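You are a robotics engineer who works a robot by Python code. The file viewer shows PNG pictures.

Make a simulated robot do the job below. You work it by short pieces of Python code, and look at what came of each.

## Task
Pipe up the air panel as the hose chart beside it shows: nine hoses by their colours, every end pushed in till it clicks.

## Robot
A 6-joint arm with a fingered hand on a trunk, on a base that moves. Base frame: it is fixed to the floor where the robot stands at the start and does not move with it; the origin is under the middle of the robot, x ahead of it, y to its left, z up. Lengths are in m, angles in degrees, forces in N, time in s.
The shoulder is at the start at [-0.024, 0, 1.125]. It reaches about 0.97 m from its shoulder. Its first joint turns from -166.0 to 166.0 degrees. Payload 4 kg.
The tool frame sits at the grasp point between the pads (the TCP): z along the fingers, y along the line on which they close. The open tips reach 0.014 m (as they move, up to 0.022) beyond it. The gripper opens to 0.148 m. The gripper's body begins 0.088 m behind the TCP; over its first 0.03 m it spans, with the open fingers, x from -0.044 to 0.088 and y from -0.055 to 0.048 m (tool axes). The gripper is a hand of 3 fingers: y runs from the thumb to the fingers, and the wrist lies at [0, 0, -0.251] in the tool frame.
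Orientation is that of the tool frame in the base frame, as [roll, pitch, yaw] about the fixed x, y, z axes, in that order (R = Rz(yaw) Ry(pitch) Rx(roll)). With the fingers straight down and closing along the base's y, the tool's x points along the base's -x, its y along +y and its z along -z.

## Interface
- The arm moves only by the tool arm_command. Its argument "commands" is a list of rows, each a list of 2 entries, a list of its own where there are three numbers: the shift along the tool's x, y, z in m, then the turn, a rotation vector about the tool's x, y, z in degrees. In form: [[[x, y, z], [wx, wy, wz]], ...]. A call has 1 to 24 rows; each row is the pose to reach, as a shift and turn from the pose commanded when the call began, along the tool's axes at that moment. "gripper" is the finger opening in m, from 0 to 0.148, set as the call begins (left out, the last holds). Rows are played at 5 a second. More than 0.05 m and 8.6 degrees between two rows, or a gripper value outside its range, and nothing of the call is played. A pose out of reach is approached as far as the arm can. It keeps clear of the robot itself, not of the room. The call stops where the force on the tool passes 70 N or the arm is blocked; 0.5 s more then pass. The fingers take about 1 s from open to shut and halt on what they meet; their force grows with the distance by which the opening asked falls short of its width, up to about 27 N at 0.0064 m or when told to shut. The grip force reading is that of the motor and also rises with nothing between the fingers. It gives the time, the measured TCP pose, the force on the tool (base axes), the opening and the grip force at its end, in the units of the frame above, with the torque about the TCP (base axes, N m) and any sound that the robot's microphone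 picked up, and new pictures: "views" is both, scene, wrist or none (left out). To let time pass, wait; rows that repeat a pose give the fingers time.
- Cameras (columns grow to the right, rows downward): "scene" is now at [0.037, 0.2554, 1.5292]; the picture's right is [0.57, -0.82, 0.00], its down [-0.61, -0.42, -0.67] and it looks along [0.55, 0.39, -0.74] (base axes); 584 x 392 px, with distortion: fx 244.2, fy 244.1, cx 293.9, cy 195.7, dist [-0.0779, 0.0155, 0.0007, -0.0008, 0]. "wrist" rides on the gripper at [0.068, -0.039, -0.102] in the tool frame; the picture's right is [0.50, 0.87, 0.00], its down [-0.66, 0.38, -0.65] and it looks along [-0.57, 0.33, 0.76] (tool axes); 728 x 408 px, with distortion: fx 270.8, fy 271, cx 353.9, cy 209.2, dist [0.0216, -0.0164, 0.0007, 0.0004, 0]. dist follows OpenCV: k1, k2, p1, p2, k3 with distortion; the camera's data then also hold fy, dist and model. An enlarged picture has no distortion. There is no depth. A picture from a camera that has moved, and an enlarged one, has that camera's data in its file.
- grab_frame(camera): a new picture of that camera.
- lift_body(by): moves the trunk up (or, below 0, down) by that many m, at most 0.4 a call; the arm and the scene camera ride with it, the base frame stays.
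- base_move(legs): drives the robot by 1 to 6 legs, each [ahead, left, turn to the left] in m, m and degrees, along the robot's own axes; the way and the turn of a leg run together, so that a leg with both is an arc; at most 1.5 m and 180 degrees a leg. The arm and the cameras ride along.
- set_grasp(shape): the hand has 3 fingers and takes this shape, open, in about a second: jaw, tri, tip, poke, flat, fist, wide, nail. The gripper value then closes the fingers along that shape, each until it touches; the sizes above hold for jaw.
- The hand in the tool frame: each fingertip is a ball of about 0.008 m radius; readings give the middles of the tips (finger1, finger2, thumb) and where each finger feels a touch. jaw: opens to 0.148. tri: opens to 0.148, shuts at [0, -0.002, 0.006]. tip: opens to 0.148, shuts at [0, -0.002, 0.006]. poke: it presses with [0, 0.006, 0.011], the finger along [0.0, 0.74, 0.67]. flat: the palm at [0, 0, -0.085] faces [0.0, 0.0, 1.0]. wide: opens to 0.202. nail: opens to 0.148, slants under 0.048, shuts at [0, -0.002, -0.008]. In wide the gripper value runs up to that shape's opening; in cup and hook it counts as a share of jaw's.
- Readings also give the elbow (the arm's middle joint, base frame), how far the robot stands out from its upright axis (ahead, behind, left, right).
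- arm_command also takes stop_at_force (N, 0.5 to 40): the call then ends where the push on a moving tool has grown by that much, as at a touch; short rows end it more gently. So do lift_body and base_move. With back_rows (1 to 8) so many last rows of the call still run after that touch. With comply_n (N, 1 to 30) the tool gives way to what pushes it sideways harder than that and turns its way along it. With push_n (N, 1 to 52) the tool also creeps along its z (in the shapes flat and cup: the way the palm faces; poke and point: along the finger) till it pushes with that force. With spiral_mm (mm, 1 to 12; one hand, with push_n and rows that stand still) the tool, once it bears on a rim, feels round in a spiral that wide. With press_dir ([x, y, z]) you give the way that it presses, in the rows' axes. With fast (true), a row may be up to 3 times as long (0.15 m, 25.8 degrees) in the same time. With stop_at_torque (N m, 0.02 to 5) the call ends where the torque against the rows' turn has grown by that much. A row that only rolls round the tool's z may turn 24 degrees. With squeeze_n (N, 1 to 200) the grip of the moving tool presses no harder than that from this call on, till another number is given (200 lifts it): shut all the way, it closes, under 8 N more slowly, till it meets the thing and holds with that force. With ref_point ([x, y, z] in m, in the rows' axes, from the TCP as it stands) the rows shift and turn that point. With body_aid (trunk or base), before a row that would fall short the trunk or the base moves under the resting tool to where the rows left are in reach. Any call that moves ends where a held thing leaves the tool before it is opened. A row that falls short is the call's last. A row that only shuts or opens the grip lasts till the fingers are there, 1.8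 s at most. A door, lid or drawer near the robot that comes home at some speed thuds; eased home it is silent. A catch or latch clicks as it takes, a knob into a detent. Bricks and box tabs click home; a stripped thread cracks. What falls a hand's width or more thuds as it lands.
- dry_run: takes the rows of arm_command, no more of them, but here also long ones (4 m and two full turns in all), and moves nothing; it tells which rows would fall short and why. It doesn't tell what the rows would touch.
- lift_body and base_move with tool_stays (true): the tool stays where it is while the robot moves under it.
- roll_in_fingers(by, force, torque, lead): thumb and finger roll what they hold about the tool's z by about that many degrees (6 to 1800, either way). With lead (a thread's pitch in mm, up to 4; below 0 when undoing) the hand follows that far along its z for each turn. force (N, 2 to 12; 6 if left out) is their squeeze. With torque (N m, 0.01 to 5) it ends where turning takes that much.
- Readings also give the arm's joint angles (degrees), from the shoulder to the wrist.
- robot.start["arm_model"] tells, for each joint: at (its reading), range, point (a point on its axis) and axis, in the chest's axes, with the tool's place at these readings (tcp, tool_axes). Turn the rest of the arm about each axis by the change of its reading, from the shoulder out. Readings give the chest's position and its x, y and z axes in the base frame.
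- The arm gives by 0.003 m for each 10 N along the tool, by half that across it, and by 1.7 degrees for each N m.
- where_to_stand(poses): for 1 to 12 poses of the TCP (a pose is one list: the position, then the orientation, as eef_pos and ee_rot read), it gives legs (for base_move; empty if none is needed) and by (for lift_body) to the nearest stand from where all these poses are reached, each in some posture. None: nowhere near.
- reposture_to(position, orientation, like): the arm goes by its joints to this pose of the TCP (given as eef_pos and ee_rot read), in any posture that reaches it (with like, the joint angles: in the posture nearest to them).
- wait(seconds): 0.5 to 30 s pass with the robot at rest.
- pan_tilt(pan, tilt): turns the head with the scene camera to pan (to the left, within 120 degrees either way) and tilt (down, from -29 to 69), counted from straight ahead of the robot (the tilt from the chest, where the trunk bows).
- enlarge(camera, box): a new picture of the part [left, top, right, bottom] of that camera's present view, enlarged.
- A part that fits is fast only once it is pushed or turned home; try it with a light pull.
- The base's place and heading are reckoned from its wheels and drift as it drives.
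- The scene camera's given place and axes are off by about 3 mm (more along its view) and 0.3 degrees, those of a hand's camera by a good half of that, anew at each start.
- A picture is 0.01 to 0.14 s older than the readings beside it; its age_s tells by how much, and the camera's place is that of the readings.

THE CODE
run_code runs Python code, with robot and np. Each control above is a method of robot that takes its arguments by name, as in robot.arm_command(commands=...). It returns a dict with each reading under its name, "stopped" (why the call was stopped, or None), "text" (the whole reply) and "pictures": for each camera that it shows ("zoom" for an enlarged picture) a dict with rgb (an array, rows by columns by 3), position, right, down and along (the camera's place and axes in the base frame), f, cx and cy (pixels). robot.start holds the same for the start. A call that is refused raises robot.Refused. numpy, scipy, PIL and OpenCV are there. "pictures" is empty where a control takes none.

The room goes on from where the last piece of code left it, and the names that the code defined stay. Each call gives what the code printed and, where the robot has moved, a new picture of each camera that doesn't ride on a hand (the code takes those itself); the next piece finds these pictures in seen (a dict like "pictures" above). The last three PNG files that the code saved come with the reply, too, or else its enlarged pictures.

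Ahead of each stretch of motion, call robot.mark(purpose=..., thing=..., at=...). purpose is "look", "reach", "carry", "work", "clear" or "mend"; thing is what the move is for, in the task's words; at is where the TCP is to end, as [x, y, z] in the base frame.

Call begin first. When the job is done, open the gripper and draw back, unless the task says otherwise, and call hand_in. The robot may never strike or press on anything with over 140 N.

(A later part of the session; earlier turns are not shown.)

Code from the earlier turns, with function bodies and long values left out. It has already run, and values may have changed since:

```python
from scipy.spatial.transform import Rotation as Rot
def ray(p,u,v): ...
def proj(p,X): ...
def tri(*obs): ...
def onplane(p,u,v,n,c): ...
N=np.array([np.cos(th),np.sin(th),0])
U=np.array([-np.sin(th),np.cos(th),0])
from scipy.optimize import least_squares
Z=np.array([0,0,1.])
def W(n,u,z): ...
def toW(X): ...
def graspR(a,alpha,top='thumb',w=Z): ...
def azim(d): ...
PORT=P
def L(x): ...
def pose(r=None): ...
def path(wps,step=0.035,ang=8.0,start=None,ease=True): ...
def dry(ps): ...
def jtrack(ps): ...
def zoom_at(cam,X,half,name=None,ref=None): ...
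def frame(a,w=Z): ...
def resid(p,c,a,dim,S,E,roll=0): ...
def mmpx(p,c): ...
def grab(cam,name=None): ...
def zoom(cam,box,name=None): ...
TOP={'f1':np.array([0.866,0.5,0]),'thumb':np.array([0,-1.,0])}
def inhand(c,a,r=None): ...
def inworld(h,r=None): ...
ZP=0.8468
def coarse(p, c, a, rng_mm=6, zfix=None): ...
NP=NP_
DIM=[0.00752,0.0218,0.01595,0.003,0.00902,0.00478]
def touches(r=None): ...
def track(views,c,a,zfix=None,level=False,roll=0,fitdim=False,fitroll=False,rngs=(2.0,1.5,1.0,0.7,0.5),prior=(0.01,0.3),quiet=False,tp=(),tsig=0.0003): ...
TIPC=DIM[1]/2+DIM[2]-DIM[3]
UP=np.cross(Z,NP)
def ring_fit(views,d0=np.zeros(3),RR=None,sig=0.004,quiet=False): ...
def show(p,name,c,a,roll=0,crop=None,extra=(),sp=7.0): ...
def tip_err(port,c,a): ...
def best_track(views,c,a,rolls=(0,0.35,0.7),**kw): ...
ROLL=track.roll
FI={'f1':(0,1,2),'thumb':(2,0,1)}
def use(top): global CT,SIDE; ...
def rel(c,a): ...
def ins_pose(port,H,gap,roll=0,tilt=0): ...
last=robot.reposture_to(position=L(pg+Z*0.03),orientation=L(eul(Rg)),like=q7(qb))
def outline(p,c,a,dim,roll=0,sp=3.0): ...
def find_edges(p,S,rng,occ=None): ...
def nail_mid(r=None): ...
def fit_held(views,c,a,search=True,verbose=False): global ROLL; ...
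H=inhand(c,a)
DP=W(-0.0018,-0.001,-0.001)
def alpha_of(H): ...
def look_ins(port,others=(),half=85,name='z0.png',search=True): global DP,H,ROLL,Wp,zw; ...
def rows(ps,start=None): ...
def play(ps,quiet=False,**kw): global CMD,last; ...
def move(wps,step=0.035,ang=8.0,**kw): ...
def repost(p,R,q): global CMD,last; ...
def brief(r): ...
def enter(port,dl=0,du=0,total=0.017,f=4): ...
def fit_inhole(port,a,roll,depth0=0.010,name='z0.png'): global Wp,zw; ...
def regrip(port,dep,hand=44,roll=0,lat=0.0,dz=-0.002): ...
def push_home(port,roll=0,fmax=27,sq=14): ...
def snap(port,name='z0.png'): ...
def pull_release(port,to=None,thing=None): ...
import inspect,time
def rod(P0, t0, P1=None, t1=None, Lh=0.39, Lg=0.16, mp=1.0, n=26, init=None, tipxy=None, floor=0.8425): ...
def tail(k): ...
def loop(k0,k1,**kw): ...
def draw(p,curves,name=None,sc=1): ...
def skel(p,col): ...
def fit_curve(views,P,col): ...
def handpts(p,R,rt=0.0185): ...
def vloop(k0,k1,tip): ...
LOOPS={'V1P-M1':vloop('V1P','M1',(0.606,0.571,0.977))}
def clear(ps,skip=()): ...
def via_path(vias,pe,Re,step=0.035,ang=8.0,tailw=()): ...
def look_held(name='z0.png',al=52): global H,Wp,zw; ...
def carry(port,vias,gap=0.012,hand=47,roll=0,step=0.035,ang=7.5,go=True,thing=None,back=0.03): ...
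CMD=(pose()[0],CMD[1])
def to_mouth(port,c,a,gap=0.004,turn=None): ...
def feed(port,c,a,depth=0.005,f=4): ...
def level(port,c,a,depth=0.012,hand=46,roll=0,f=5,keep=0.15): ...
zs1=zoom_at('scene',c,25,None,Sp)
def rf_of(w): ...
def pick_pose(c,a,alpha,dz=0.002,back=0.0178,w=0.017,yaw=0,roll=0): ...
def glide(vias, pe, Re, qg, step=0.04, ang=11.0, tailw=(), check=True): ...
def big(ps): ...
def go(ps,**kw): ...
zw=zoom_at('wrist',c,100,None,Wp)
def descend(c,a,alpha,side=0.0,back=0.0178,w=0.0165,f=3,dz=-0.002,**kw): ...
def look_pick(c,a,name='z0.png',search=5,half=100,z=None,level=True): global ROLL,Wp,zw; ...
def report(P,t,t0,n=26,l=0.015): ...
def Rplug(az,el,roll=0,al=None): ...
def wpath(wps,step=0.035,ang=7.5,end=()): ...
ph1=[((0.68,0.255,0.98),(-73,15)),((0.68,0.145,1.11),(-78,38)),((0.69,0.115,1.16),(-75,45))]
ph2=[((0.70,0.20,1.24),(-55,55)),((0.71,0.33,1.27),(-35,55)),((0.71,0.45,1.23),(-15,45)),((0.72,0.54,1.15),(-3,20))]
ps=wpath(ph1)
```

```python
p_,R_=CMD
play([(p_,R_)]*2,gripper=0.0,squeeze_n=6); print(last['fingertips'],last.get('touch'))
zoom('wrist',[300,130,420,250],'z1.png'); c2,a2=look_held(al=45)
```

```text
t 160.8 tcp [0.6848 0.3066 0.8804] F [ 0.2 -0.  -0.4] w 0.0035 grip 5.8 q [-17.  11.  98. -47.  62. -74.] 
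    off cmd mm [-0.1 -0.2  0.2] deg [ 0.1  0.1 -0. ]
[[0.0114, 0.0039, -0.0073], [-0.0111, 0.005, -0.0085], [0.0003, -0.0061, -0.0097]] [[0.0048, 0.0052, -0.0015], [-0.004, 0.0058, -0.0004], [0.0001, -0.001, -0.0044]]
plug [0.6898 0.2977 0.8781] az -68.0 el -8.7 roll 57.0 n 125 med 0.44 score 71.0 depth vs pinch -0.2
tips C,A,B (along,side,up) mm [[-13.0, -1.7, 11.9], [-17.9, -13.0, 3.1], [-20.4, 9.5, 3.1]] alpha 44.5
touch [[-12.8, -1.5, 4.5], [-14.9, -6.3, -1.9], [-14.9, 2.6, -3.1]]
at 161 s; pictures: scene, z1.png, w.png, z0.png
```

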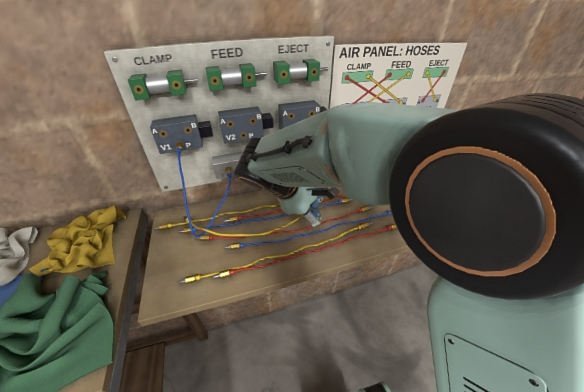

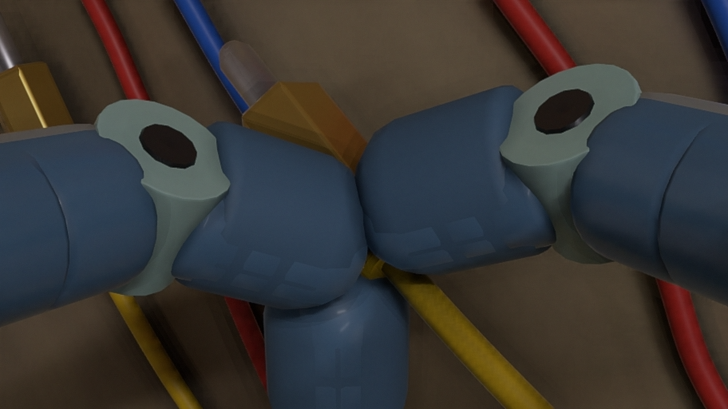

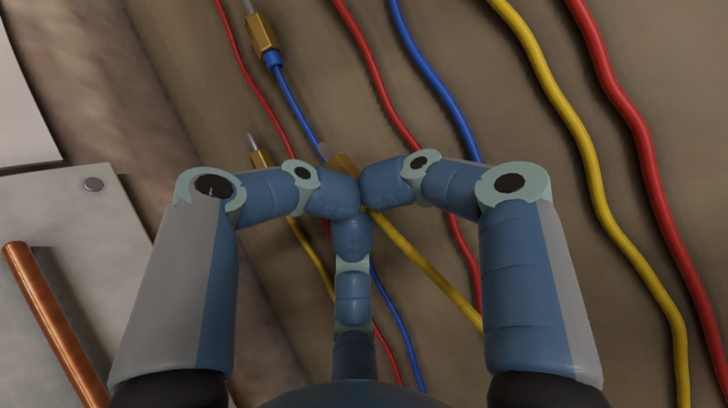

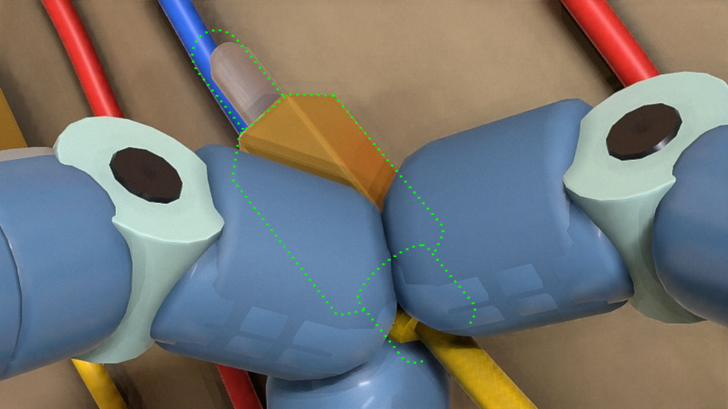

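```python
ps=wpath(ph1)
go(ps); print(last['fingertips'],last.get('touch')); c2,a2=look_held(al=45); Sp=grab('scene'); zoom('scene',[150,110,450,311],'z1.png');
```

```text
q min [-20.   4.  94. -95.  65. -71.] max [ -6.  10.  98. -50.  86. -63.] maxstep [2. 1. 1. 6. 6. 4.]
rows 11 clear (min,row,end) {'V1P-M1': (np.float64(0.095), 0, np.float64(0.206))} max n 0.737 min z 0.887
t 163.4 tcp [0.6907 0.1125 1.1593] F [-0.7  0.2 -1.3] w 0.0029 grip 6.3 q [ -6.   4.  94. -95.  82. -68.] 
    off cmd mm [ 0.7 -2.5 -0.7] deg [ 0.5 -0.1  0.2]
[[0.0101, 0.0043, -0.0083], [-0.0111, 0.005, -0.0085], [0.0003, -0.0061, -0.0097]] [[0.004, 0.0049, -0.0022], [-0.0054, 0.0067, -0.0005], [0.0, -0.0016, -0.0037]]
plug [0.6948 0.1016 1.1626] az -72.5 el 30.0 roll 6.0 n 118 med 0.28 score 94.0 depth vs pinch 0.7
tips C,A,B (along,side,up) mm [[-17.0, -0.9, 13.1], [-21.4, -10.4, 3.3], [-21.2, 10.8, 3.0]] alpha 30.1
touch [[-14.1, -0.6, 6.2], [-16.2, -4.5, -0.2], [-15.3, 4.9, -2.5]]
at 164 s; pictures: scene, w.png, z0.png, z1.png
```

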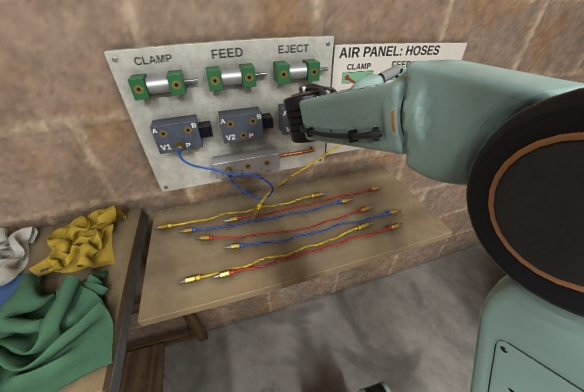

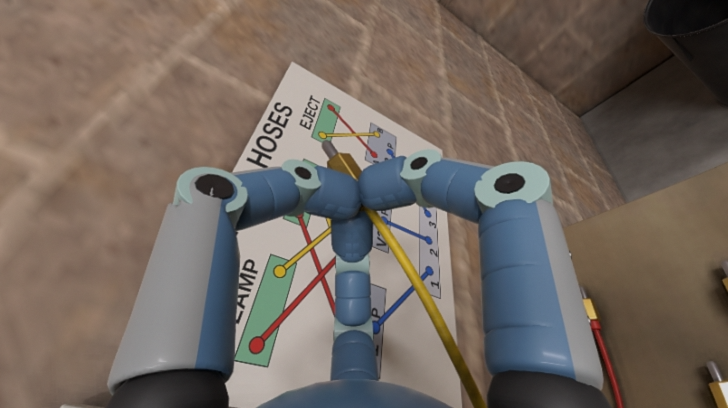

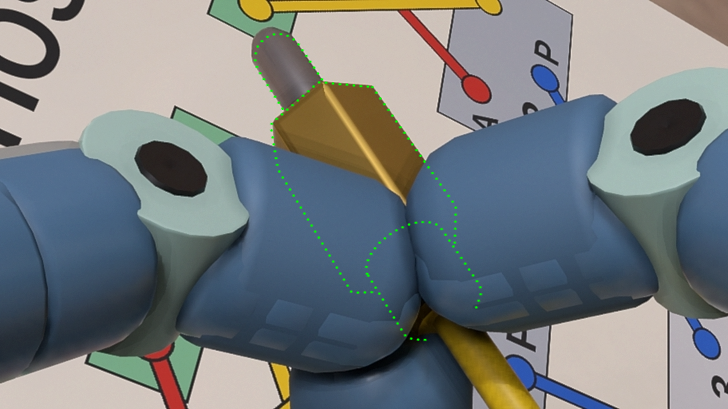

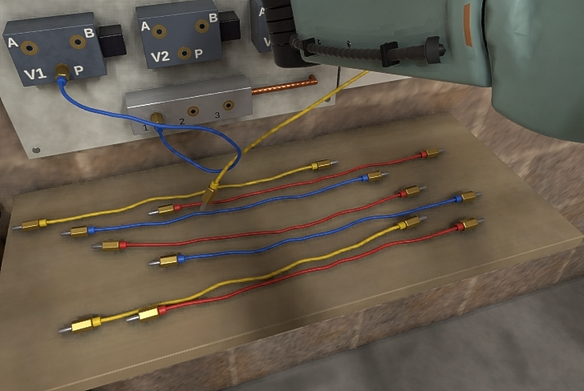

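```python
time.sleep(1.5)
Sp=grab('scene'); za=zoom('scene',[170,135,340,249],'z0.png'); zb=zoom('scene',[225,165,305,219],'z1.png'); Wp=grab('wrist','z2.png')
```

```text
at 164 s; pictures: z0.png, z1.png, z2.png
```

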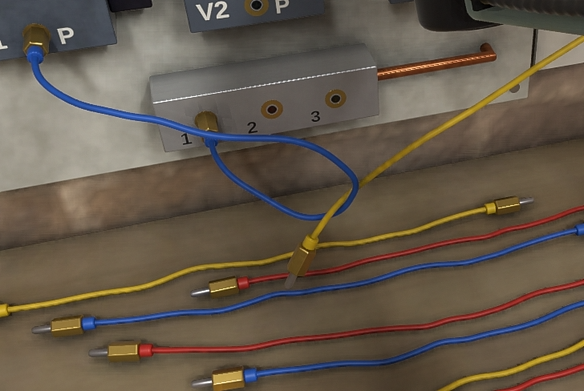

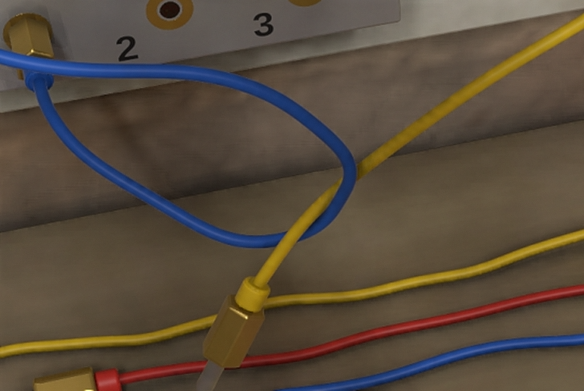

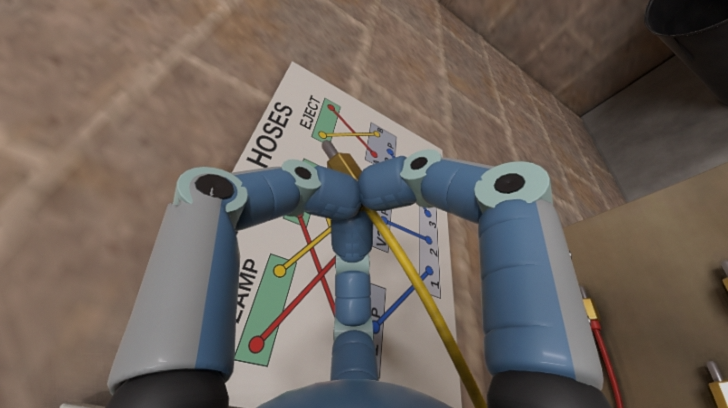

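```python
ps=path([(W(0.70,0.04,1.18),Rplug(-80,35,al=45)),(W(0.70,-0.03,1.20),Rplug(-82,32,al=45))],step=0.02,start=CMD); jtrack(ps)
go(ps); print(last['fingertips'],last.get('touch')); c2,a2=look_held(al=38); Sp=grab('scene'); zoom('scene',[150,110,450,311],'z1.png');
```

```text
q min [ -5.   4.  68. -94.  69. -93.] max [ 13.  11.  92. -74.  81. -70.] maxstep [2. 1. 4. 4. 2. 4.]
t 166.2 tcp [ 0.7018 -0.0302  1.2015] F [-0.7  0.1 -1.1] w 0.003 grip 6.4 q [ 14.  11.  68. -74.  68. -93.] 
    off cmd mm [ 1.8 -0.2  1.5] deg [-0.2 -0.2  0.2]
[[0.0101, 0.0043, -0.0083], [-0.0111, 0.005, -0.0085], [0.0001, -0.006, -0.0091]] [[0.0042, 0.0047, -0.0017], [-0.0062, 0.0064, -0.0007], [0.0002, -0.0009, -0.0026]]
plug [ 0.704  -0.0424  1.2024] az -80.8 el 19.7 roll 3.0 n 133 med 0.52 score 90.0 depth vs pinch 0.8
tips C,A,B (along,side,up) mm [[-16.5, -0.3, 13.3], [-21.5, -10.2, 4.1], [-21.7, 11.0, 3.7]] alpha 32.5
touch [[-13.7, -0.4, 5.5], [-16.1, -4.4, 0.3], [-15.9, 6.0, -1.7]]
at 166 s; pictures: scene, w.png, z0.png, z1.png
```

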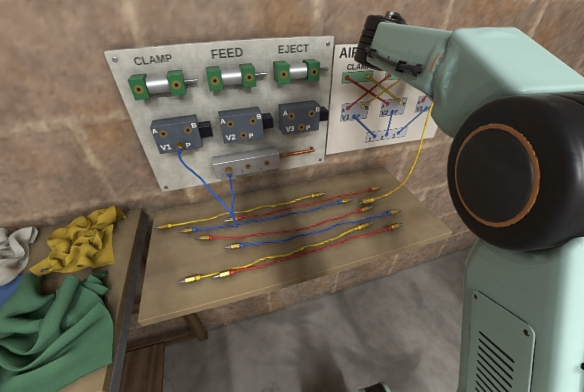

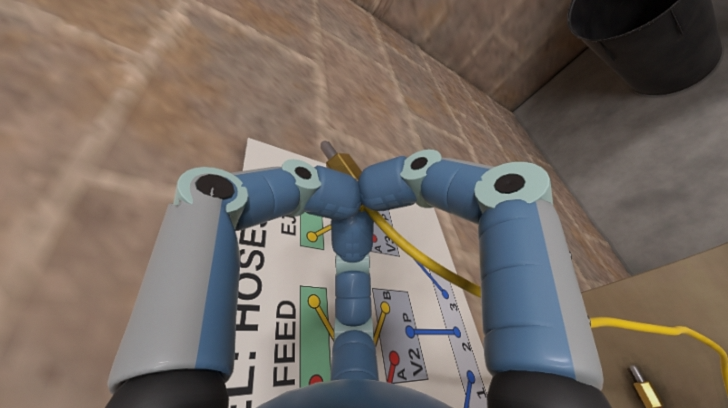

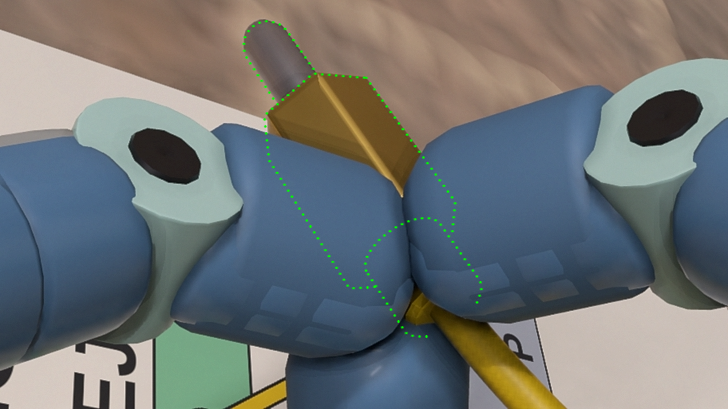

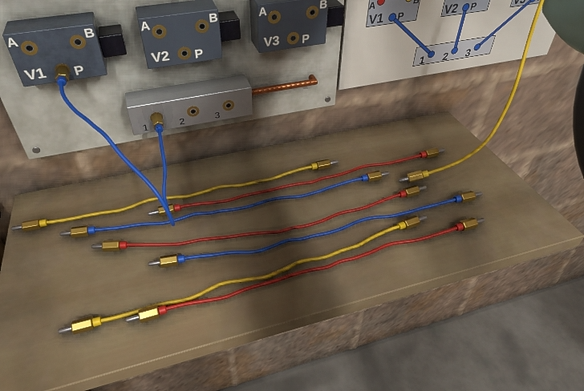

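```python
LOOPS['V1P-M1']=vloop('V1P','M1',(0.615,0.52,0.965))
def carry2(port,wps,gap=0.012,hand=47,roll=0,step=0.035,ang=7.5,run=True,thing=None,back=0.025):
    pe,Re=ins_pose(PORT[port]+DP,H,gap,roll=roll,tilt=float(np.clip(alpha_of(H)-hand,0,12)))
    ps=wpath(wps,step,ang,end=[(pe-NP*back,Re),(pe,Re)])
    if not run: dry(ps); return ps
    robot.mark(purpose='carry',thing=thing or f'hose end to port {port}',at=L(pe+NP*(gap+0.016)))
    go(ps); return ps
wps=[((0.71,0.08,1.29),(-70,25)),((0.715,0.22,1.305),(-48,25)),((0.72,0.33,1.26),(-32,20)),((0.72,0.46,1.18),(-15,10))]
ps=carry2('V1B',wps,run=False,step=0.033)
```

```text
q min [ -43.  -10.   66.  -83.   45. -110.] max [ 12.  10.  93. -63.  71. -95.] maxstep [4. 3. 3. 4. 3. 5.]
rows 23 clear (min,row,end) {'V1P-M1': (np.float64(0.019), 22, np.float64(0.019))} max n 0.765 min z 1.076
every row is in reach
fingertips at the last pose, as now bent (base frame): [[0.605, 0.701, 1.094], [0.6, 0.722, 1.093], [0.608, 0.712, 1.104]]
at 166 s; pictures: scene
```

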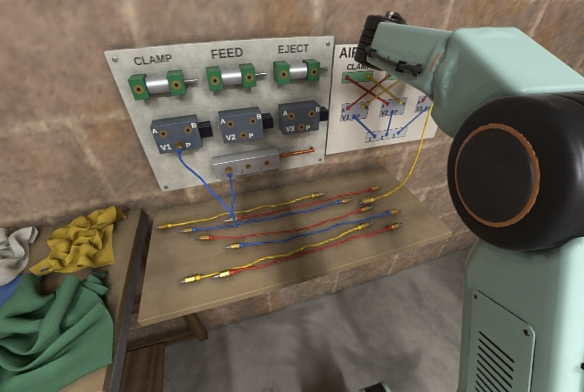

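```python
ps=carry2('V1B',wps,step=0.033,thing='yellow hose, first end, to V1 B'); print(last['fingertips'],last.get('touch'))
c3,a3=look_ins('V1B'); Sp=grab('scene'); zoom('scene',[150,110,450,311],'z1.png');
```

```text
q min [ -43.  -10.   66.  -83.   45. -110.] max [ 12.  10.  93. -63.  71. -95.] maxstep [4. 3. 3. 4. 3. 5.]
rows 23 clear (min,row,end) {'V1P-M1': (np.float64(0.019), 22, np.float64(0.019))} max n 0.765 min z 1.076
t 171.7 tcp [0.7467 0.5652 1.0915] F [-0.5  0.9  0.2] w 0.0034 grip 5.9 q [ -40.    2.   88.  -63.   44. -110.] 
    off cmd mm [-3.1 -1.9 -0.6] deg [0.1 0.  0.3]
[[0.0121, 0.004, -0.0082], [-0.0099, 0.0044, -0.0082], [0.0005, -0.0064, -0.0092]] [[0.0042, 0.0039, -0.0016], [-0.0037, 0.0065, -0.0022], [-0.0011, -0.0006, -0.003]]
panel offset mm [-1.4  0.8 -0.1] [('V1B', 72)] rms 0.03
plug [0.7568 0.5654 1.095 ] az -1.5 el 19.2 roll 55.0 n 98 med 0.6 score 54.0 depth vs pinch -0.2
tips C,A,B (along,side,up) mm [[-11.3, -1.0, 11.1], [-18.8, -12.6, 3.9], [-19.2, 9.4, 3.7]] alpha 51.7
touch [[-12.0, 0.6, 2.7], [-14.7, -4.7, -1.2], [-17.1, 3.2, -2.3]]
tip gap 0.02 left -0.0038 up 0.0125
at 172 s; pictures: scene, w.png, z0.png, z1.png
```

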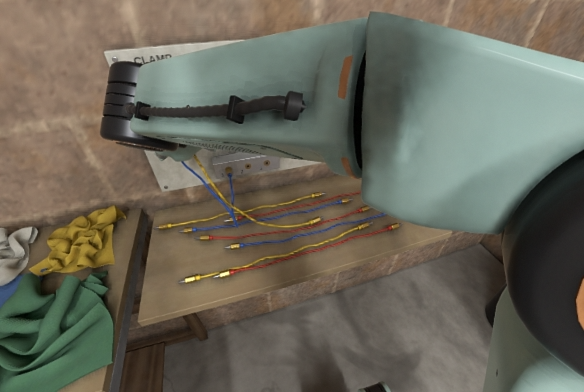

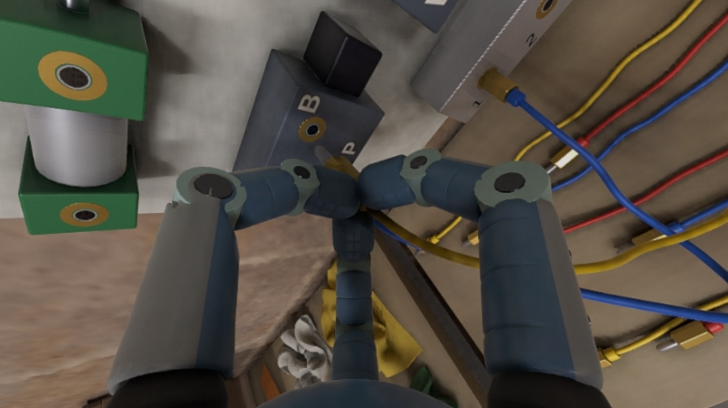

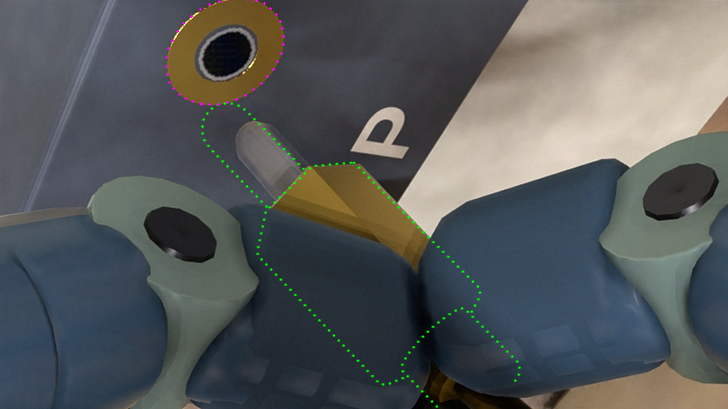

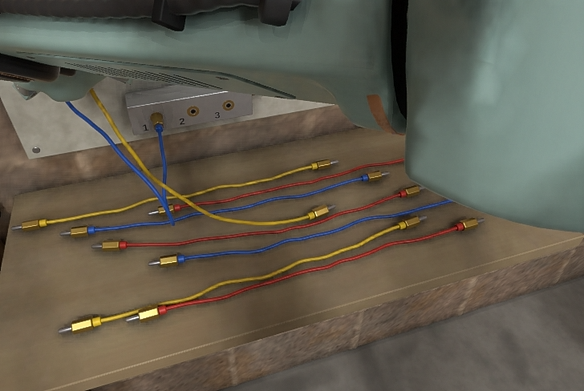

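```python
def collar_mid(r=None):
    r=r or last; T=r.get('touch'); p_,R_=pose(r); i=FI[CT]
    ok=[T is not None and T[j] is not None and not isinstance(T[j],str) and len(T[j])==3 for j in i]
    m=nail_mid(r)
    if ok[0] and ok[1] and ok[2]:
        t=p_+R_@np.array(T[i[0]]); d=t-m; return m+d/np.linalg.norm(d)*max(np.linalg.norm(d)-0.0055,0)
    return m+R_@(0.7*TOP[CT]-np.array([0,0,0.7]))*0.001
def from_tip(p,uv,pin,Lp=0.039):
    o,d=ray(p,*uv); b=(o-pin)@d; disc=b*b-((o-pin)@(o-pin)-Lp**2); t=-b+np.sqrt(max(disc,0)); ball=o+t*d; a=(ball-pin); a/=np.linalg.norm(a); return ball-a*TIPC,a
def refine2(views,c,a,roll,pin,rngs=(1.0,0.8,0.6,0.5),sig=0.0006):
    c_0,a_0=c.copy(),a.copy()
    for rg in rngs:
        D=[find_edges(p,outline(p,c,a,DIM,roll,4.0),max(2.0,round(rg*mmpx(p,c)))) for p in views]
        a0,s0,w0=frame(a); c0=c; r0=roll
        def un(x):
            aa=a0+s0*x[3]*0.03+w0*x[4]*0.03; return c0+x[:3]*1e-3,aa/np.linalg.norm(aa),r0+x[5]*0.1
        def f(x):
            cc,aa,rr=un(x); o=[resid(p,cc,aa,DIM,S,E,rr) for p,(S,E) in zip(views,D) if len(S)]
            o=[np.sign(e)*np.sqrt(np.log1p(e**2)) for e in o]; d=pin-cc; al=d@aa
            return np.concatenate(o+[(cc-c_0)/0.01,(aa-a_0)/0.3,x[5:]*0.1,(d-al*aa)/sig,[(al+0.015)/0.002]])
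        s=least_squares(f,np.zeros(6),max_nfev=25); c,a,roll=un(s.x)
    e=np.concatenate([resid(p,c,a,DIM,S,E,roll) for p,(S,E) in zip(views,D) if len(S)]); d=pin-c
    return np.exp(-0.5*(e/0.7)**2).sum(),c,a,roll,len(e),np.median(np.abs(e)),d@a,np.linalg.norm(d-a*(d@a))
def fit_tip(p,uv,port=None,name='z0.png',top=3):
    global H,ROLL
    pin=collar_mid(); res=[]
    for Lp in (0.036,0.039,0.042):
        c,a=from_tip(p,uv,pin,Lp)
        for r0 in (0,0.26,0.52,0.79): res.append(refine2([p],c,a,r0,pin))
    res.sort(key=lambda r:-r[0])
    for s,cc,aa,ro,n,md,al,off in res[:top]:
        print('plug',toW(cc),'az',np.degrees(np.arctan2(aa@U,aa@N)).round(1),'el',np.degrees(np.arcsin(aa[2])).round(1),'roll',(np.degrees(ro)%60).round(),'n',n,'med',md.round(2),'score',s.round(),'pin along',round(al*1e3,1),'off',round(off*1e3,1),end=' ')
        if port: tip_err(port,cc,aa)
        else: print()
    s,c,a,ROLL=res[0][:4]; H=inhand(c,a); rel(c,a); show(p,name,c,a,ROLL); return c,a
c3,a3=fit_tip(zw,(256,141),'V1B',top=6)
```

```text
plug [0.7621 0.5687 1.0901] az 5.7 el 4.4 roll 12.0 n 77 med 0.62 score 46.0 pin along -19.8 off 1.6 tip gap 0.0136 left 0.0025 up 0.0016
plug [0.7621 0.5688 1.0901] az 5.6 el 4.5 roll 11.0 n 78 med 0.6 score 45.0 pin along -19.9 off 1.7 tip gap 0.0136 left 0.0025 up 0.0016
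plug [0.7621 0.5687 1.0901] az 5.7 el 4.4 roll 11.0 n 77 med 0.6 score 45.0 pin along -19.8 off 1.6 tip gap 0.0136 left 0.0025 up 0.0016
plug [0.7621 0.5688 1.0901] az 5.7 el 4.3 roll 10.0 n 78 med 0.69 score 45.0 pin along -19.8 off 1.6 tip gap 0.0136 left 0.0025 up 0.0016
plug [0.7621 0.5688 1.0901] az 5.7 el 4.3 roll 10.0 n 77 med 0.7 score 44.0 pin along -19.8 off 1.6 tip gap 0.0136 left 0.0025 up 0.0015
plug [0.7616 0.5682 1.0907] az 5.7 el 4.8 roll 46.0 n 73 med 0.63 score 39.0 pin along -19.4 off 1.2 tip gap 0.0141 left 0.002 up 0.0023
tips C,A,B (along,side,up) mm [[-19.0, -2.3, 13.2], [-25.8, -13.0, 4.0], [-23.4, 8.9, 4.1]] alpha 37.4
touch [[-17.3, -0.8, 4.8], [-19.5, -5.8, 0.3], [-20.6, 2.4, -1.3]]
at 172 s; pictures: z0.png
```

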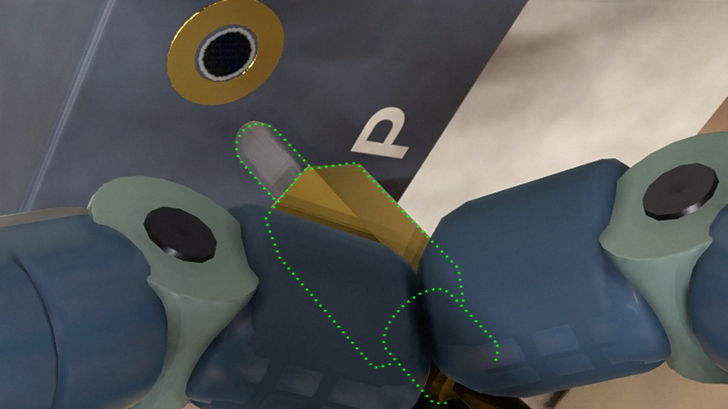

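```python
def look_tip(port,name='z0.png',half=70,uv=None,ring=True):
    global Wp,zw,DP
    Wp=grab('wrist','w.png'); c,a=inworld(H); zw=zoom_at('wrist',c+a*0.012,half,None,Wp)
    if ring: DP=ring_fit([(port,zoom_at('wrist',PORT[port]+DP,61,None,Wp))],DP)
    return fit_tip(zw,uv if uv is not None else proj(zw,c+a*TIPC),port,name,top=2)
e=c3+a3*TIPC-(PORT['V1B']+DP); p_,R_=CMD
d=NP*0.008-UP*0.0025-Z*0.0018
robot.mark(purpose='work',thing='yellow hose end into V1 B',at=L(p_+d+NP*0.02))
play([(p_+d*0.6,R_),(p_+d,R_)]); print(last['fingertips'],last.get('touch'))
c4,a4=look_tip('V1B')
```

```text
t 172.5 tcp [0.7551 0.5634 1.0918] F [ 0.3 -0.1  0.2] w 0.0034 grip 6.2 q [ -39.    3.   87.  -62.   44. -110.] 
    off cmd mm [-2.7 -1.1  1.5] deg [0.1 0.  0.3]
[[0.0121, 0.004, -0.0082], [-0.0117, 0.0044, -0.0078], [0.0005, -0.0064, -0.0092]] [[0.004, 0.0045, -0.0027], [-0.0042, 0.0057, -0.0025], [-0.0014, -0.0017, -0.0035]]
panel offset mm [-1.4  0.3  0.3] [('V1B', 67)] rms 0.1
plug [0.7673 0.5657 1.0908] az 3.9 el 4.7 roll 10.0 n 103 med 0.46 score 68.0 pin along -16.5 off 1.1 tip gap 0.0084 left -0.0008 up 0.0021
plug [0.7673 0.5657 1.0908] az 3.9 el 4.7 roll 10.0 n 103 med 0.45 score 68.0 pin along -16.5 off 1.1 tip gap 0.0084 left -0.0008 up 0.0021
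tips C,A,B (along,side,up) mm [[-15.6, -1.9, 12.6], [-22.1, -12.9, 3.6], [-20.0, 10.8, 3.3]] alpha 37.5
touch [[-13.8, -0.1, 5.4], [-17.3, -5.1, -0.1], [-17.2, 3.1, -1.0]]
at 172 s; pictures: scene, w.png, z0.png
```

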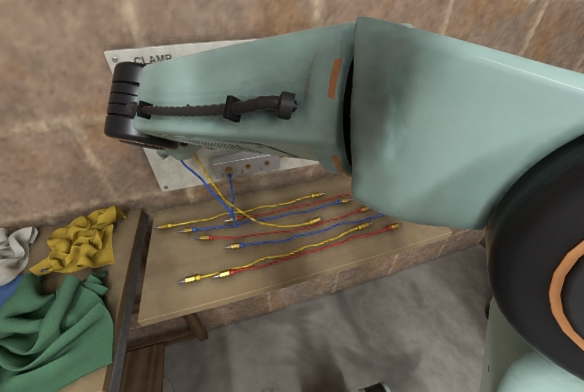

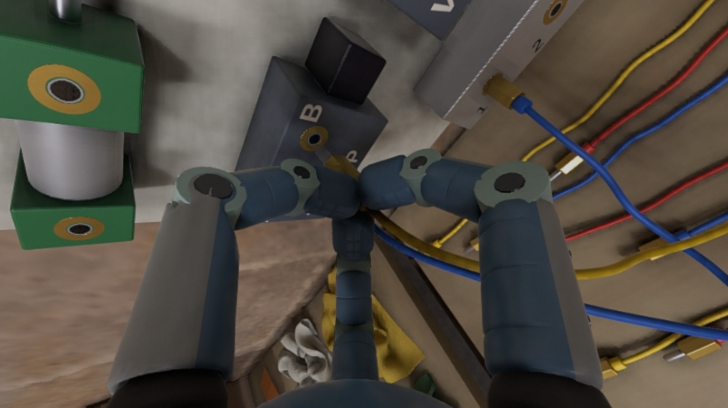

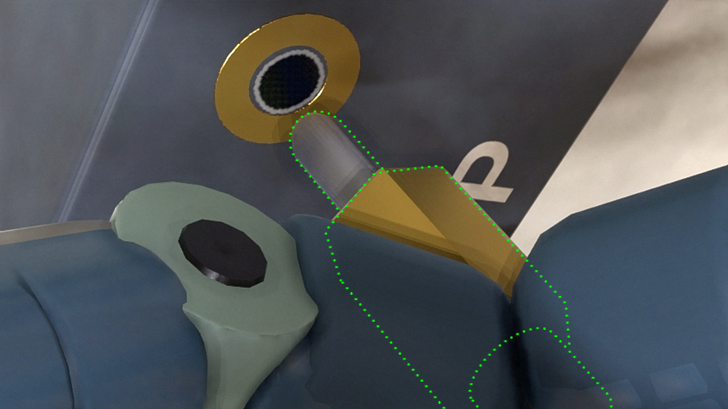

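```python
def feed(port,c,a,depth=0.012,f=4,bias=0.0004):
    def err(c,a):
        e=c+a*TIPC-(PORT[port]+DP); return -(e@NP)-DIM[3], e-NP*(e@NP)-Z*bias
    gap,lat=err(c,a); p_,R_=CMD
    if np.linalg.norm(lat)>0.0015 or gap>0.007:
        d=-lat+NP*max(gap-0.0035,0); play([(p_-lat*0.8+NP*(d@NP)*0.5,R_),(p_+d,R_)],quiet=True); c,a=inworld(H); tip_err(port,c,a); gap,lat=err(c,a); p_,R_=CMD
    tot=gap+depth; n=max(2,int(np.ceil(tot/0.002))); an=(a-NP*(a@NP))
    play([(p_-lat+NP*d+an*max(d-gap-0.003,0),R_) for d in np.linspace(0.001,tot,n)],stop_at_force=f)
    c,a=inworld(H); tip_err(port,c,a); return c,a
c5,a5=feed('V1B',c4,a4); print(last['fingertips'],last.get('touch'))
c6,a6,dep=fit_inhole('V1B',a5,0.2)
```

```text
tip gap -0.0001 left 0.0012 up -0.0003
t 175.0 tcp [0.7697 0.564  1.0899] F [0.2 0.9 0.2] w 0.0036 grip 5.9 q [ -38.    5.   84.  -61.   43. -112.] | stopped in row 6: the force on the tool changed by as much a
    off cmd mm [ 0.  -0.3  0.2] deg [0.1 0.  0.3]
tip gap -0.0062 left -0.0001 up 0.0002
[[0.0105, 0.004, -0.0082], [-0.0112, 0.0042, -0.0079], [0.0004, -0.0069, -0.0099]] [[0.0039, 0.0048, -0.0032], [-0.0046, 0.0067, -0.0024], [-0.0008, -0.0012, -0.0026]]
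depth mm 4.3 tilt left 5.4 up 4.0 score 43.0
tips C,A,B (along,side,up) mm [[-14.2, -1.4, 12.9], [-20.4, -10.7, 3.0], [-17.9, 10.8, 3.0]] alpha 37.0
touch [[-11.6, -0.3, 4.0], [-16.1, -4.5, -0.6], [-15.7, 4.0, -2.4]]
at 175 s; pictures: scene, z0.png
```

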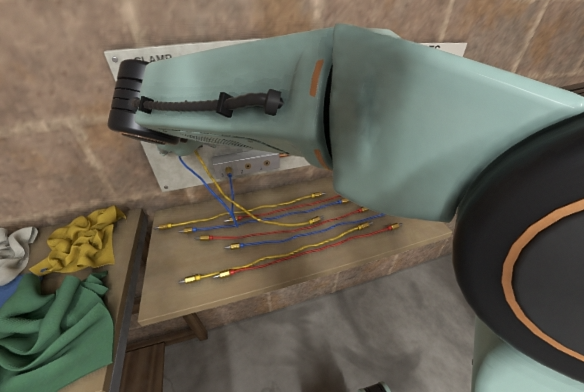

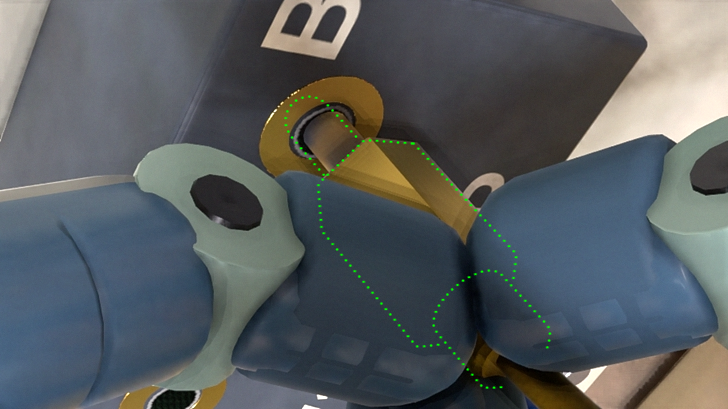

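```python
p_,R_=CMD; lat=UP*0.002+Z*0.0015
play([(p_+lat*min(1,d/0.004)+NP*d,R_) for d in np.arange(0.002,0.0121,0.002)],stop_at_force=10); print(last['fingertips'],last.get('touch'))
c6,a6,dep=fit_inhole('V1B',a6,0.2)
```

```text
t 177.0 tcp [0.7779 0.5685 1.0923] F [-4.6  1.  -0.3] w 0.0033 grip 5.6 q [ -38.    6.   82.  -60.   43. -114.] | stopped in row 6: the force on the tool changed by as much a
    off cmd mm [0.  2.3 1.1] deg [0.1 0.  0.3]
[[0.0099, 0.0046, -0.0083], [-0.01, 0.0044, -0.0081], [0.0003, -0.0063, -0.0092]] [[0.0034, 0.0057, -0.0032], [-0.0053, 0.0049, -0.0025], [-0.0018, -0.001, -0.0027]]
depth mm 12.0 tilt left 1.5 up 0.4 score 30.0
tips C,A,B (along,side,up) mm [[-13.9, 0.7, 12.1], [-19.4, -8.6, 2.3], [-18.4, 11.3, 2.6]] alpha 33.0
touch [[-11.2, 2.8, 4.1], [-15.5, -2.2, -1.3], [-14.1, 6.5, -0.9]]
at 177 s; pictures: scene, z0.png
```

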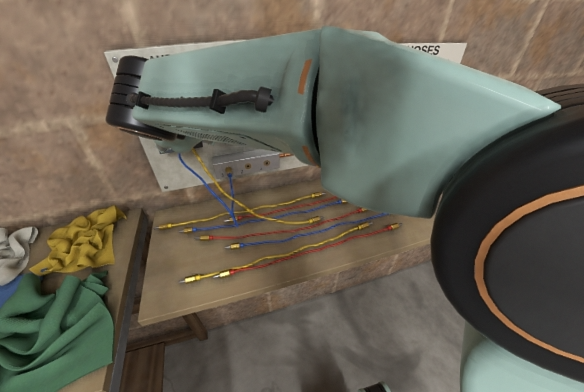

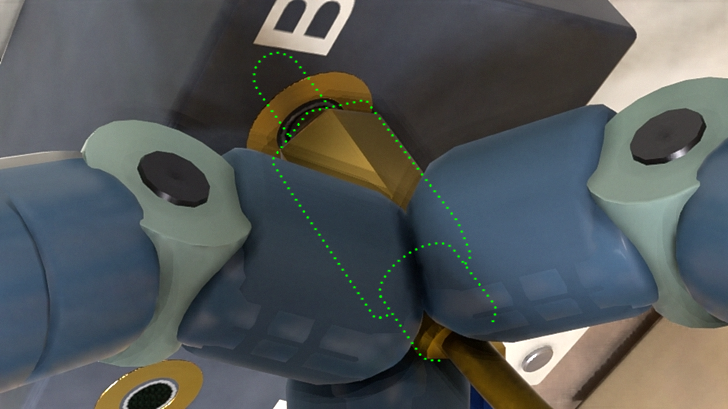

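```python
def push_home2(port,fmax=27,sq=14,lat=np.zeros(3)):
    X=PORT[port]+DP; p_,R_=CMD; f0=max(0,-(np.array(last['ft_force'])@NP))
    play([(p_+lat*min(1,d/0.005)+NP*d,R_) for d in np.arange(0.0015,0.0201,0.003)],stop_at_force=float(fmax-f0),squeeze_n=sq); print('touch vs port',toW(np.array(touches())-X).round(4).tolist() if touches() else None, last['fingertips'])
    snap(port); return 'snap' in last['text'] or 'click' in last['text']
ok=push_home2('V1B',lat=-UP*0.001); print(ok)
```

```text
t 179.0 tcp [0.783  0.5666 1.0923] F [-10.4   1.3   0.1] w 0.0037 grip 13.5 q [ -37.    7.   81.  -58.   43. -116.] | stopped in row 7: the force on the tool changed by as much a
   !! heard: snap
    off cmd mm [0.  1.4 1.1] deg [0.1 0.2 0.4]
touch vs port [[-0.0236, -0.0056, -0.0019], [-0.0236, 0.0045, -0.003], [-0.0233, -0.0014, 0.0033]] [[0.0099, 0.0046, -0.0083], [-0.0114, 0.0063, -0.0079], [0.0006, -0.0044, -0.0115]]
True
at 179 s; pictures: scene, z0.png
```

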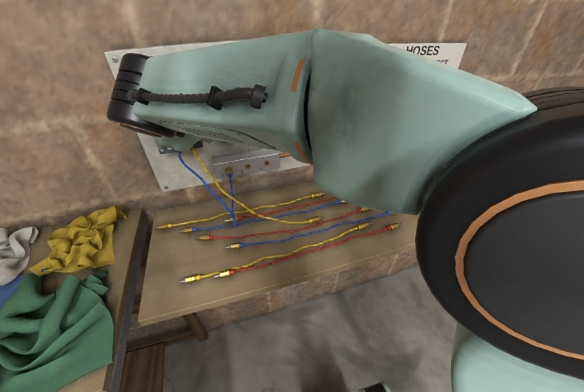

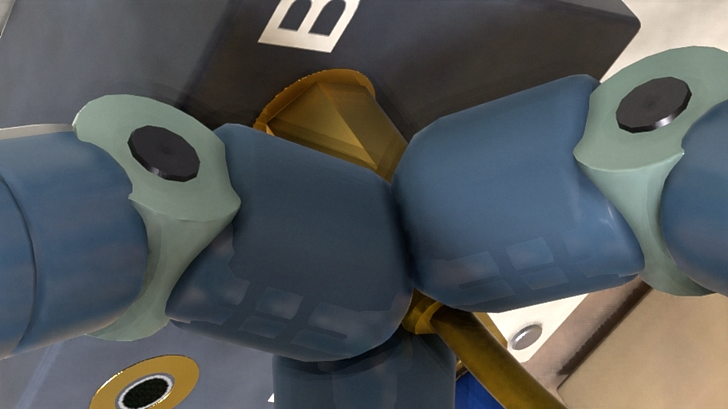

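```python
DONE=['V1P','M1','V1B']
pull_release('V1B',to=W(0.725,0.535,1.14),thing='yellow hose end in V1 B'); CMD=(pose()[0],CMD[1])
Sp=grab('scene'); zoom('scene',[150,110,450,311],'z0.png'); Wp=grab('wrist','z2.png')
```

```text
t 180.3 tcp [0.7777 0.5648 1.093 ] F [9.  2.6 0.4] w 0.0016 grip 14.4 q [ -37.    6.   82.  -60.   43. -114.] 
    off cmd mm [ 6.7 -0.5  1.8] deg [0.1 0.1 0.3]
t 183.4 tcp [0.7293 0.5333 1.1405] F [-1.1 -0.3  0.9] w 0.0204 grip 0.1 q [ -39.   -3.   87.  -56.   47. -119.] 
    off cmd mm [ 4.3 -1.7  0.5] deg [0.1 0.2 0.3]
at 183 s; pictures: scene, z1.png, z0.png, z2.png
```

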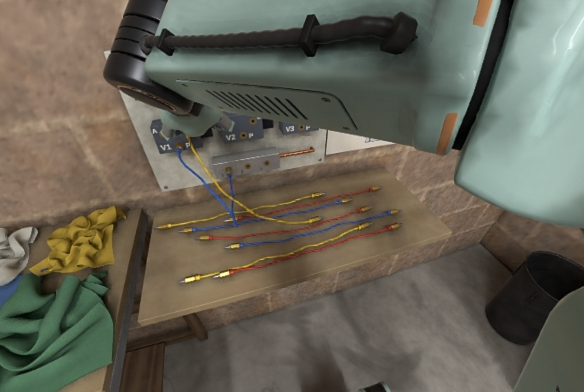

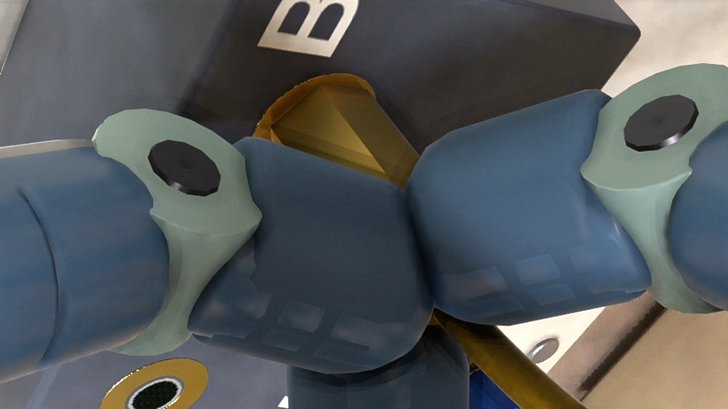

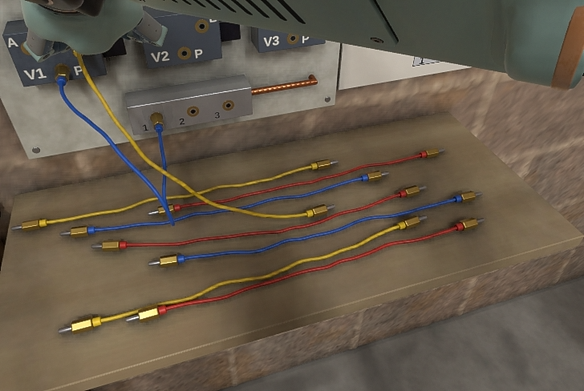

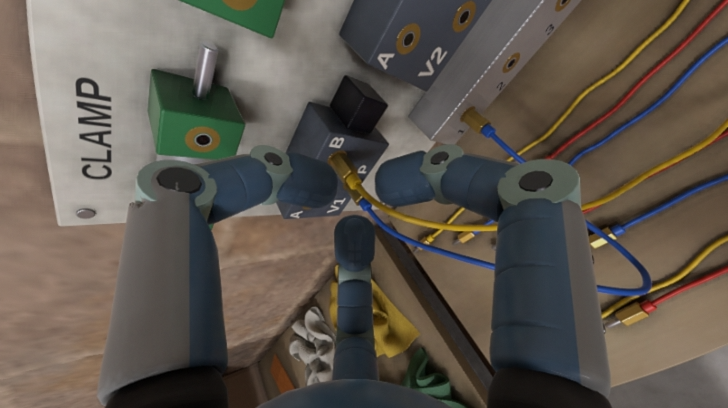

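```python
zq=zoom('scene',[150,110,450,311]); X,e=tri((zq,173,224),(Wp,648,291)); print('blue tip',toW(X),e)
LOOPS['V1P-M1']=vloop('V1P','M1',toW(X))
def find_plug(p,uv,az,name='z0.png',z=None,level=True):
    global zs1
    z=ZP if z is None else z
    c=onplane(p,uv[0],uv[1],Z,z); a=azim(az); zs1=zoom_at('scene',c,25,None,Sp); res=[]
    for da in (-12,0,12):
        a_=azim(az+da); cc=coarse(zs1,c,a_,5,z); cc,aa=track([zs1],cc,a_,zfix=z,level=level,rngs=(2,1.5,1),fitroll=True,quiet=True)
        S,E=track.D[0]; res.append((np.exp(-0.5*(resid(zs1,cc,aa,DIM,S,E,track.roll)/0.8)**2).sum(),cc,aa))
    _,c,a=max(res,key=lambda r:r[0]); c,a=best_track([zs1],c,a,zfix=z,level=level,rngs=(1.5,1,1)); show(zs1,name,c,a,track.roll); return c,a
c,a=find_plug(zq,(320,211),-77)
pg,Rg,mid=pick_pose(c,a,53)
ps=glide([((0.715,0.44,1.12),0.3),((0.69,0.345,1.0),0.8),((0.685,0.325,0.93),0.98)],pg+Z*0.03,Rg,[-16,12,101,-48,58,-72],ang=7.5,step=0.035)
```

```text
blue tip [0.6157 0.5079 0.9542] [0.0034, 0.0034]
plug [0.6808 0.3031 0.8468] az -86.5 el -0.0 roll 4.0 n 171 med 0.45 score 100.0
q end [-17.  18.  87. -41.  77. -62.] 0.0
q min [ -38.   -4.   80.  -55.   49. -118.] max [-17.  18.  87. -40.  83. -62.] maxstep [2. 4. 3. 3. 4. 7.]
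rows 15 clear (min,row,end) {'V1P-M1': (np.float64(0.055), 14, np.float64(0.055))} max n 0.744 min z 0.87
at 183 s; pictures: z0.png
```

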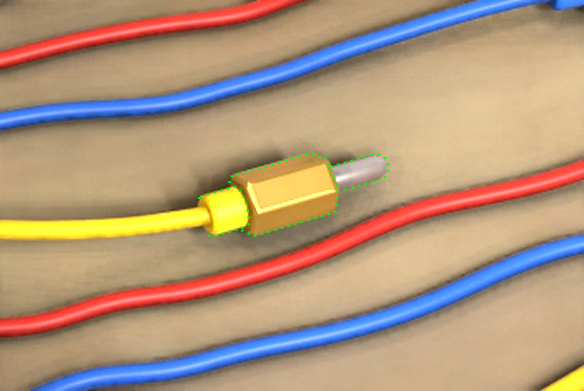

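```python
def rest_z(a): s=max(-a[2],0); return 0.84+max(0.0068*np.sqrt(1-s*s)+0.0109*s,0.0033+0.0238*s)
def look_rest(c,a,name='z0.png',search=5,half=90,extra=()):
    global Wp,zw,ROLL
    Wp=grab('wrist','w.png'); zw=zoom_at('wrist',c,half,None,Wp); best=None
    for el in (0,-8,-16):
        a_=a*[1,1,0]; a_=a_/np.linalg.norm(a_)*np.cos(np.radians(el))+Z*np.sin(np.radians(el)); c_=c.copy(); c_[2]=rest_z(a_); c_=coarse(zw,c_,a_,search,c_[2])
        for r0 in (0,0.5):
            cc,aa=track([zw],c_,a_,zfix=rest_z(a_),rngs=(2,1.2),fitroll=True,roll=r0,quiet=True); cc,aa=track([zw],cc,aa,zfix=rest_z(aa),rngs=(1,0.7,0.5),fitroll=True,roll=track.roll,quiet=True)
            S,E=track.D[0]; s=np.exp(-0.5*(resid(zw,cc,aa,DIM,S,E,track.roll)/0.6)**2).sum()
            if best is None or s>best[0]: best=(s,cc,aa,track.roll)
    s,c,a,ROLL=best; print('plug',toW(c),'az',np.degrees(np.arctan2(a@U,a@N)).round(1),'el',np.degrees(np.arcsin(a[2])).round(1),'roll',np.degrees(ROLL).round(),'score',s.round())
    show(zw,name,c,a,ROLL); rel(c,a); return c,a
robot.mark(purpose='reach',thing='yellow hose, second end',at=L(pg))
go(ps,gripper=0.017,squeeze_n=200)
c1,a1=look_rest(c,a)
cs_,as_=best_track([zs1],c1,a1,zfix=c1[2],rngs=(3,2,1.5,1))
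```

```text
t 186.8 tcp [0.6819 0.3109 0.8783] F [ 0.9 -0.1  0.3] w 0.0169 grip 0.0 q [-17.  18.  86. -41.  77. -62.] 
    off cmd mm [1.5 1.4 0.9] deg [0.1 0.  0.3]
plug [0.6798 0.3037 0.8474] az -83.9 el -2.5 roll -9.0 score 93.0
tips C,A,B (along,side,up) mm [[-0.1, 2.4, 47.4], [-19.8, -10.4, 31.6], [-19.8, 16.9, 31.2]] alpha 50.6
touch [None, None, None]
plug [0.6803 0.3032 0.8474] az -82.5 el -4.4 roll 3.0 n 171 med 0.47 score 99.0
at 187 s; pictures: scene, w.png, z0.png
```

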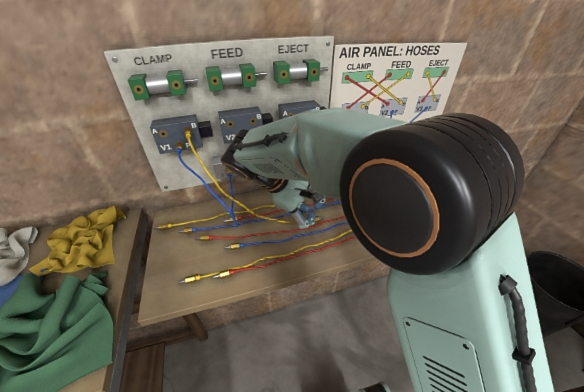

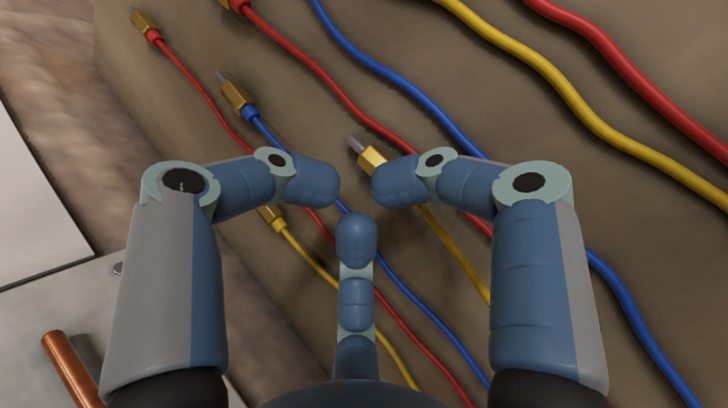

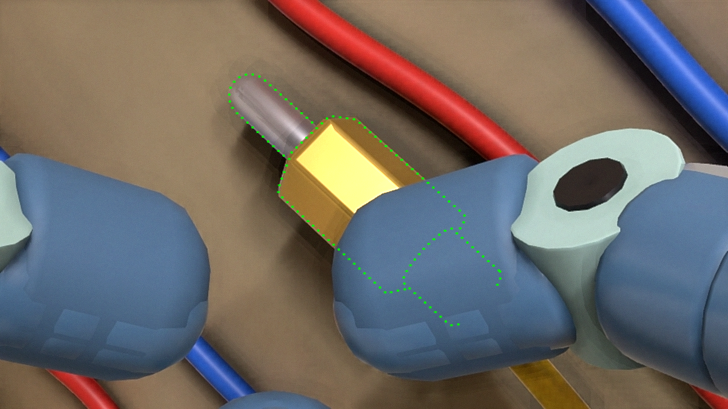

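```python
descend(c1,a1,51,f=4)
c1,a1=look_rest(c1,a1,search=4)
```

```text
t 188.9 tcp [0.6785 0.3117 0.8502] F [-0.4  0.1  1.4] w 0.0174 grip 0.1 q [-17.  18.  90. -42.  72. -61.] | stopped in row 7: the force on the tool changed by as much a
    off cmd mm [0.2 2.3 0. ] deg [0.3 0.3 0.3]
tips C,A,B (along,side,up) mm [[0.2, -0.8, 19.2], [-19.2, -14.4, 3.6], [-20.4, 12.9, 3.3]] alpha 51.3
touch [None, None, None]
plug [0.6794 0.3056 0.8475] az -84.4 el -4.3 roll 14.0 score 144.0
tips C,A,B (along,side,up) mm [[1.5, -0.5, 19.2], [-17.3, -14.2, 3.0], [-18.7, 13.1, 2.7]] alpha 49.5
touch [None, None, None]
at 189 s; pictures: scene, w.png, z0.png
```

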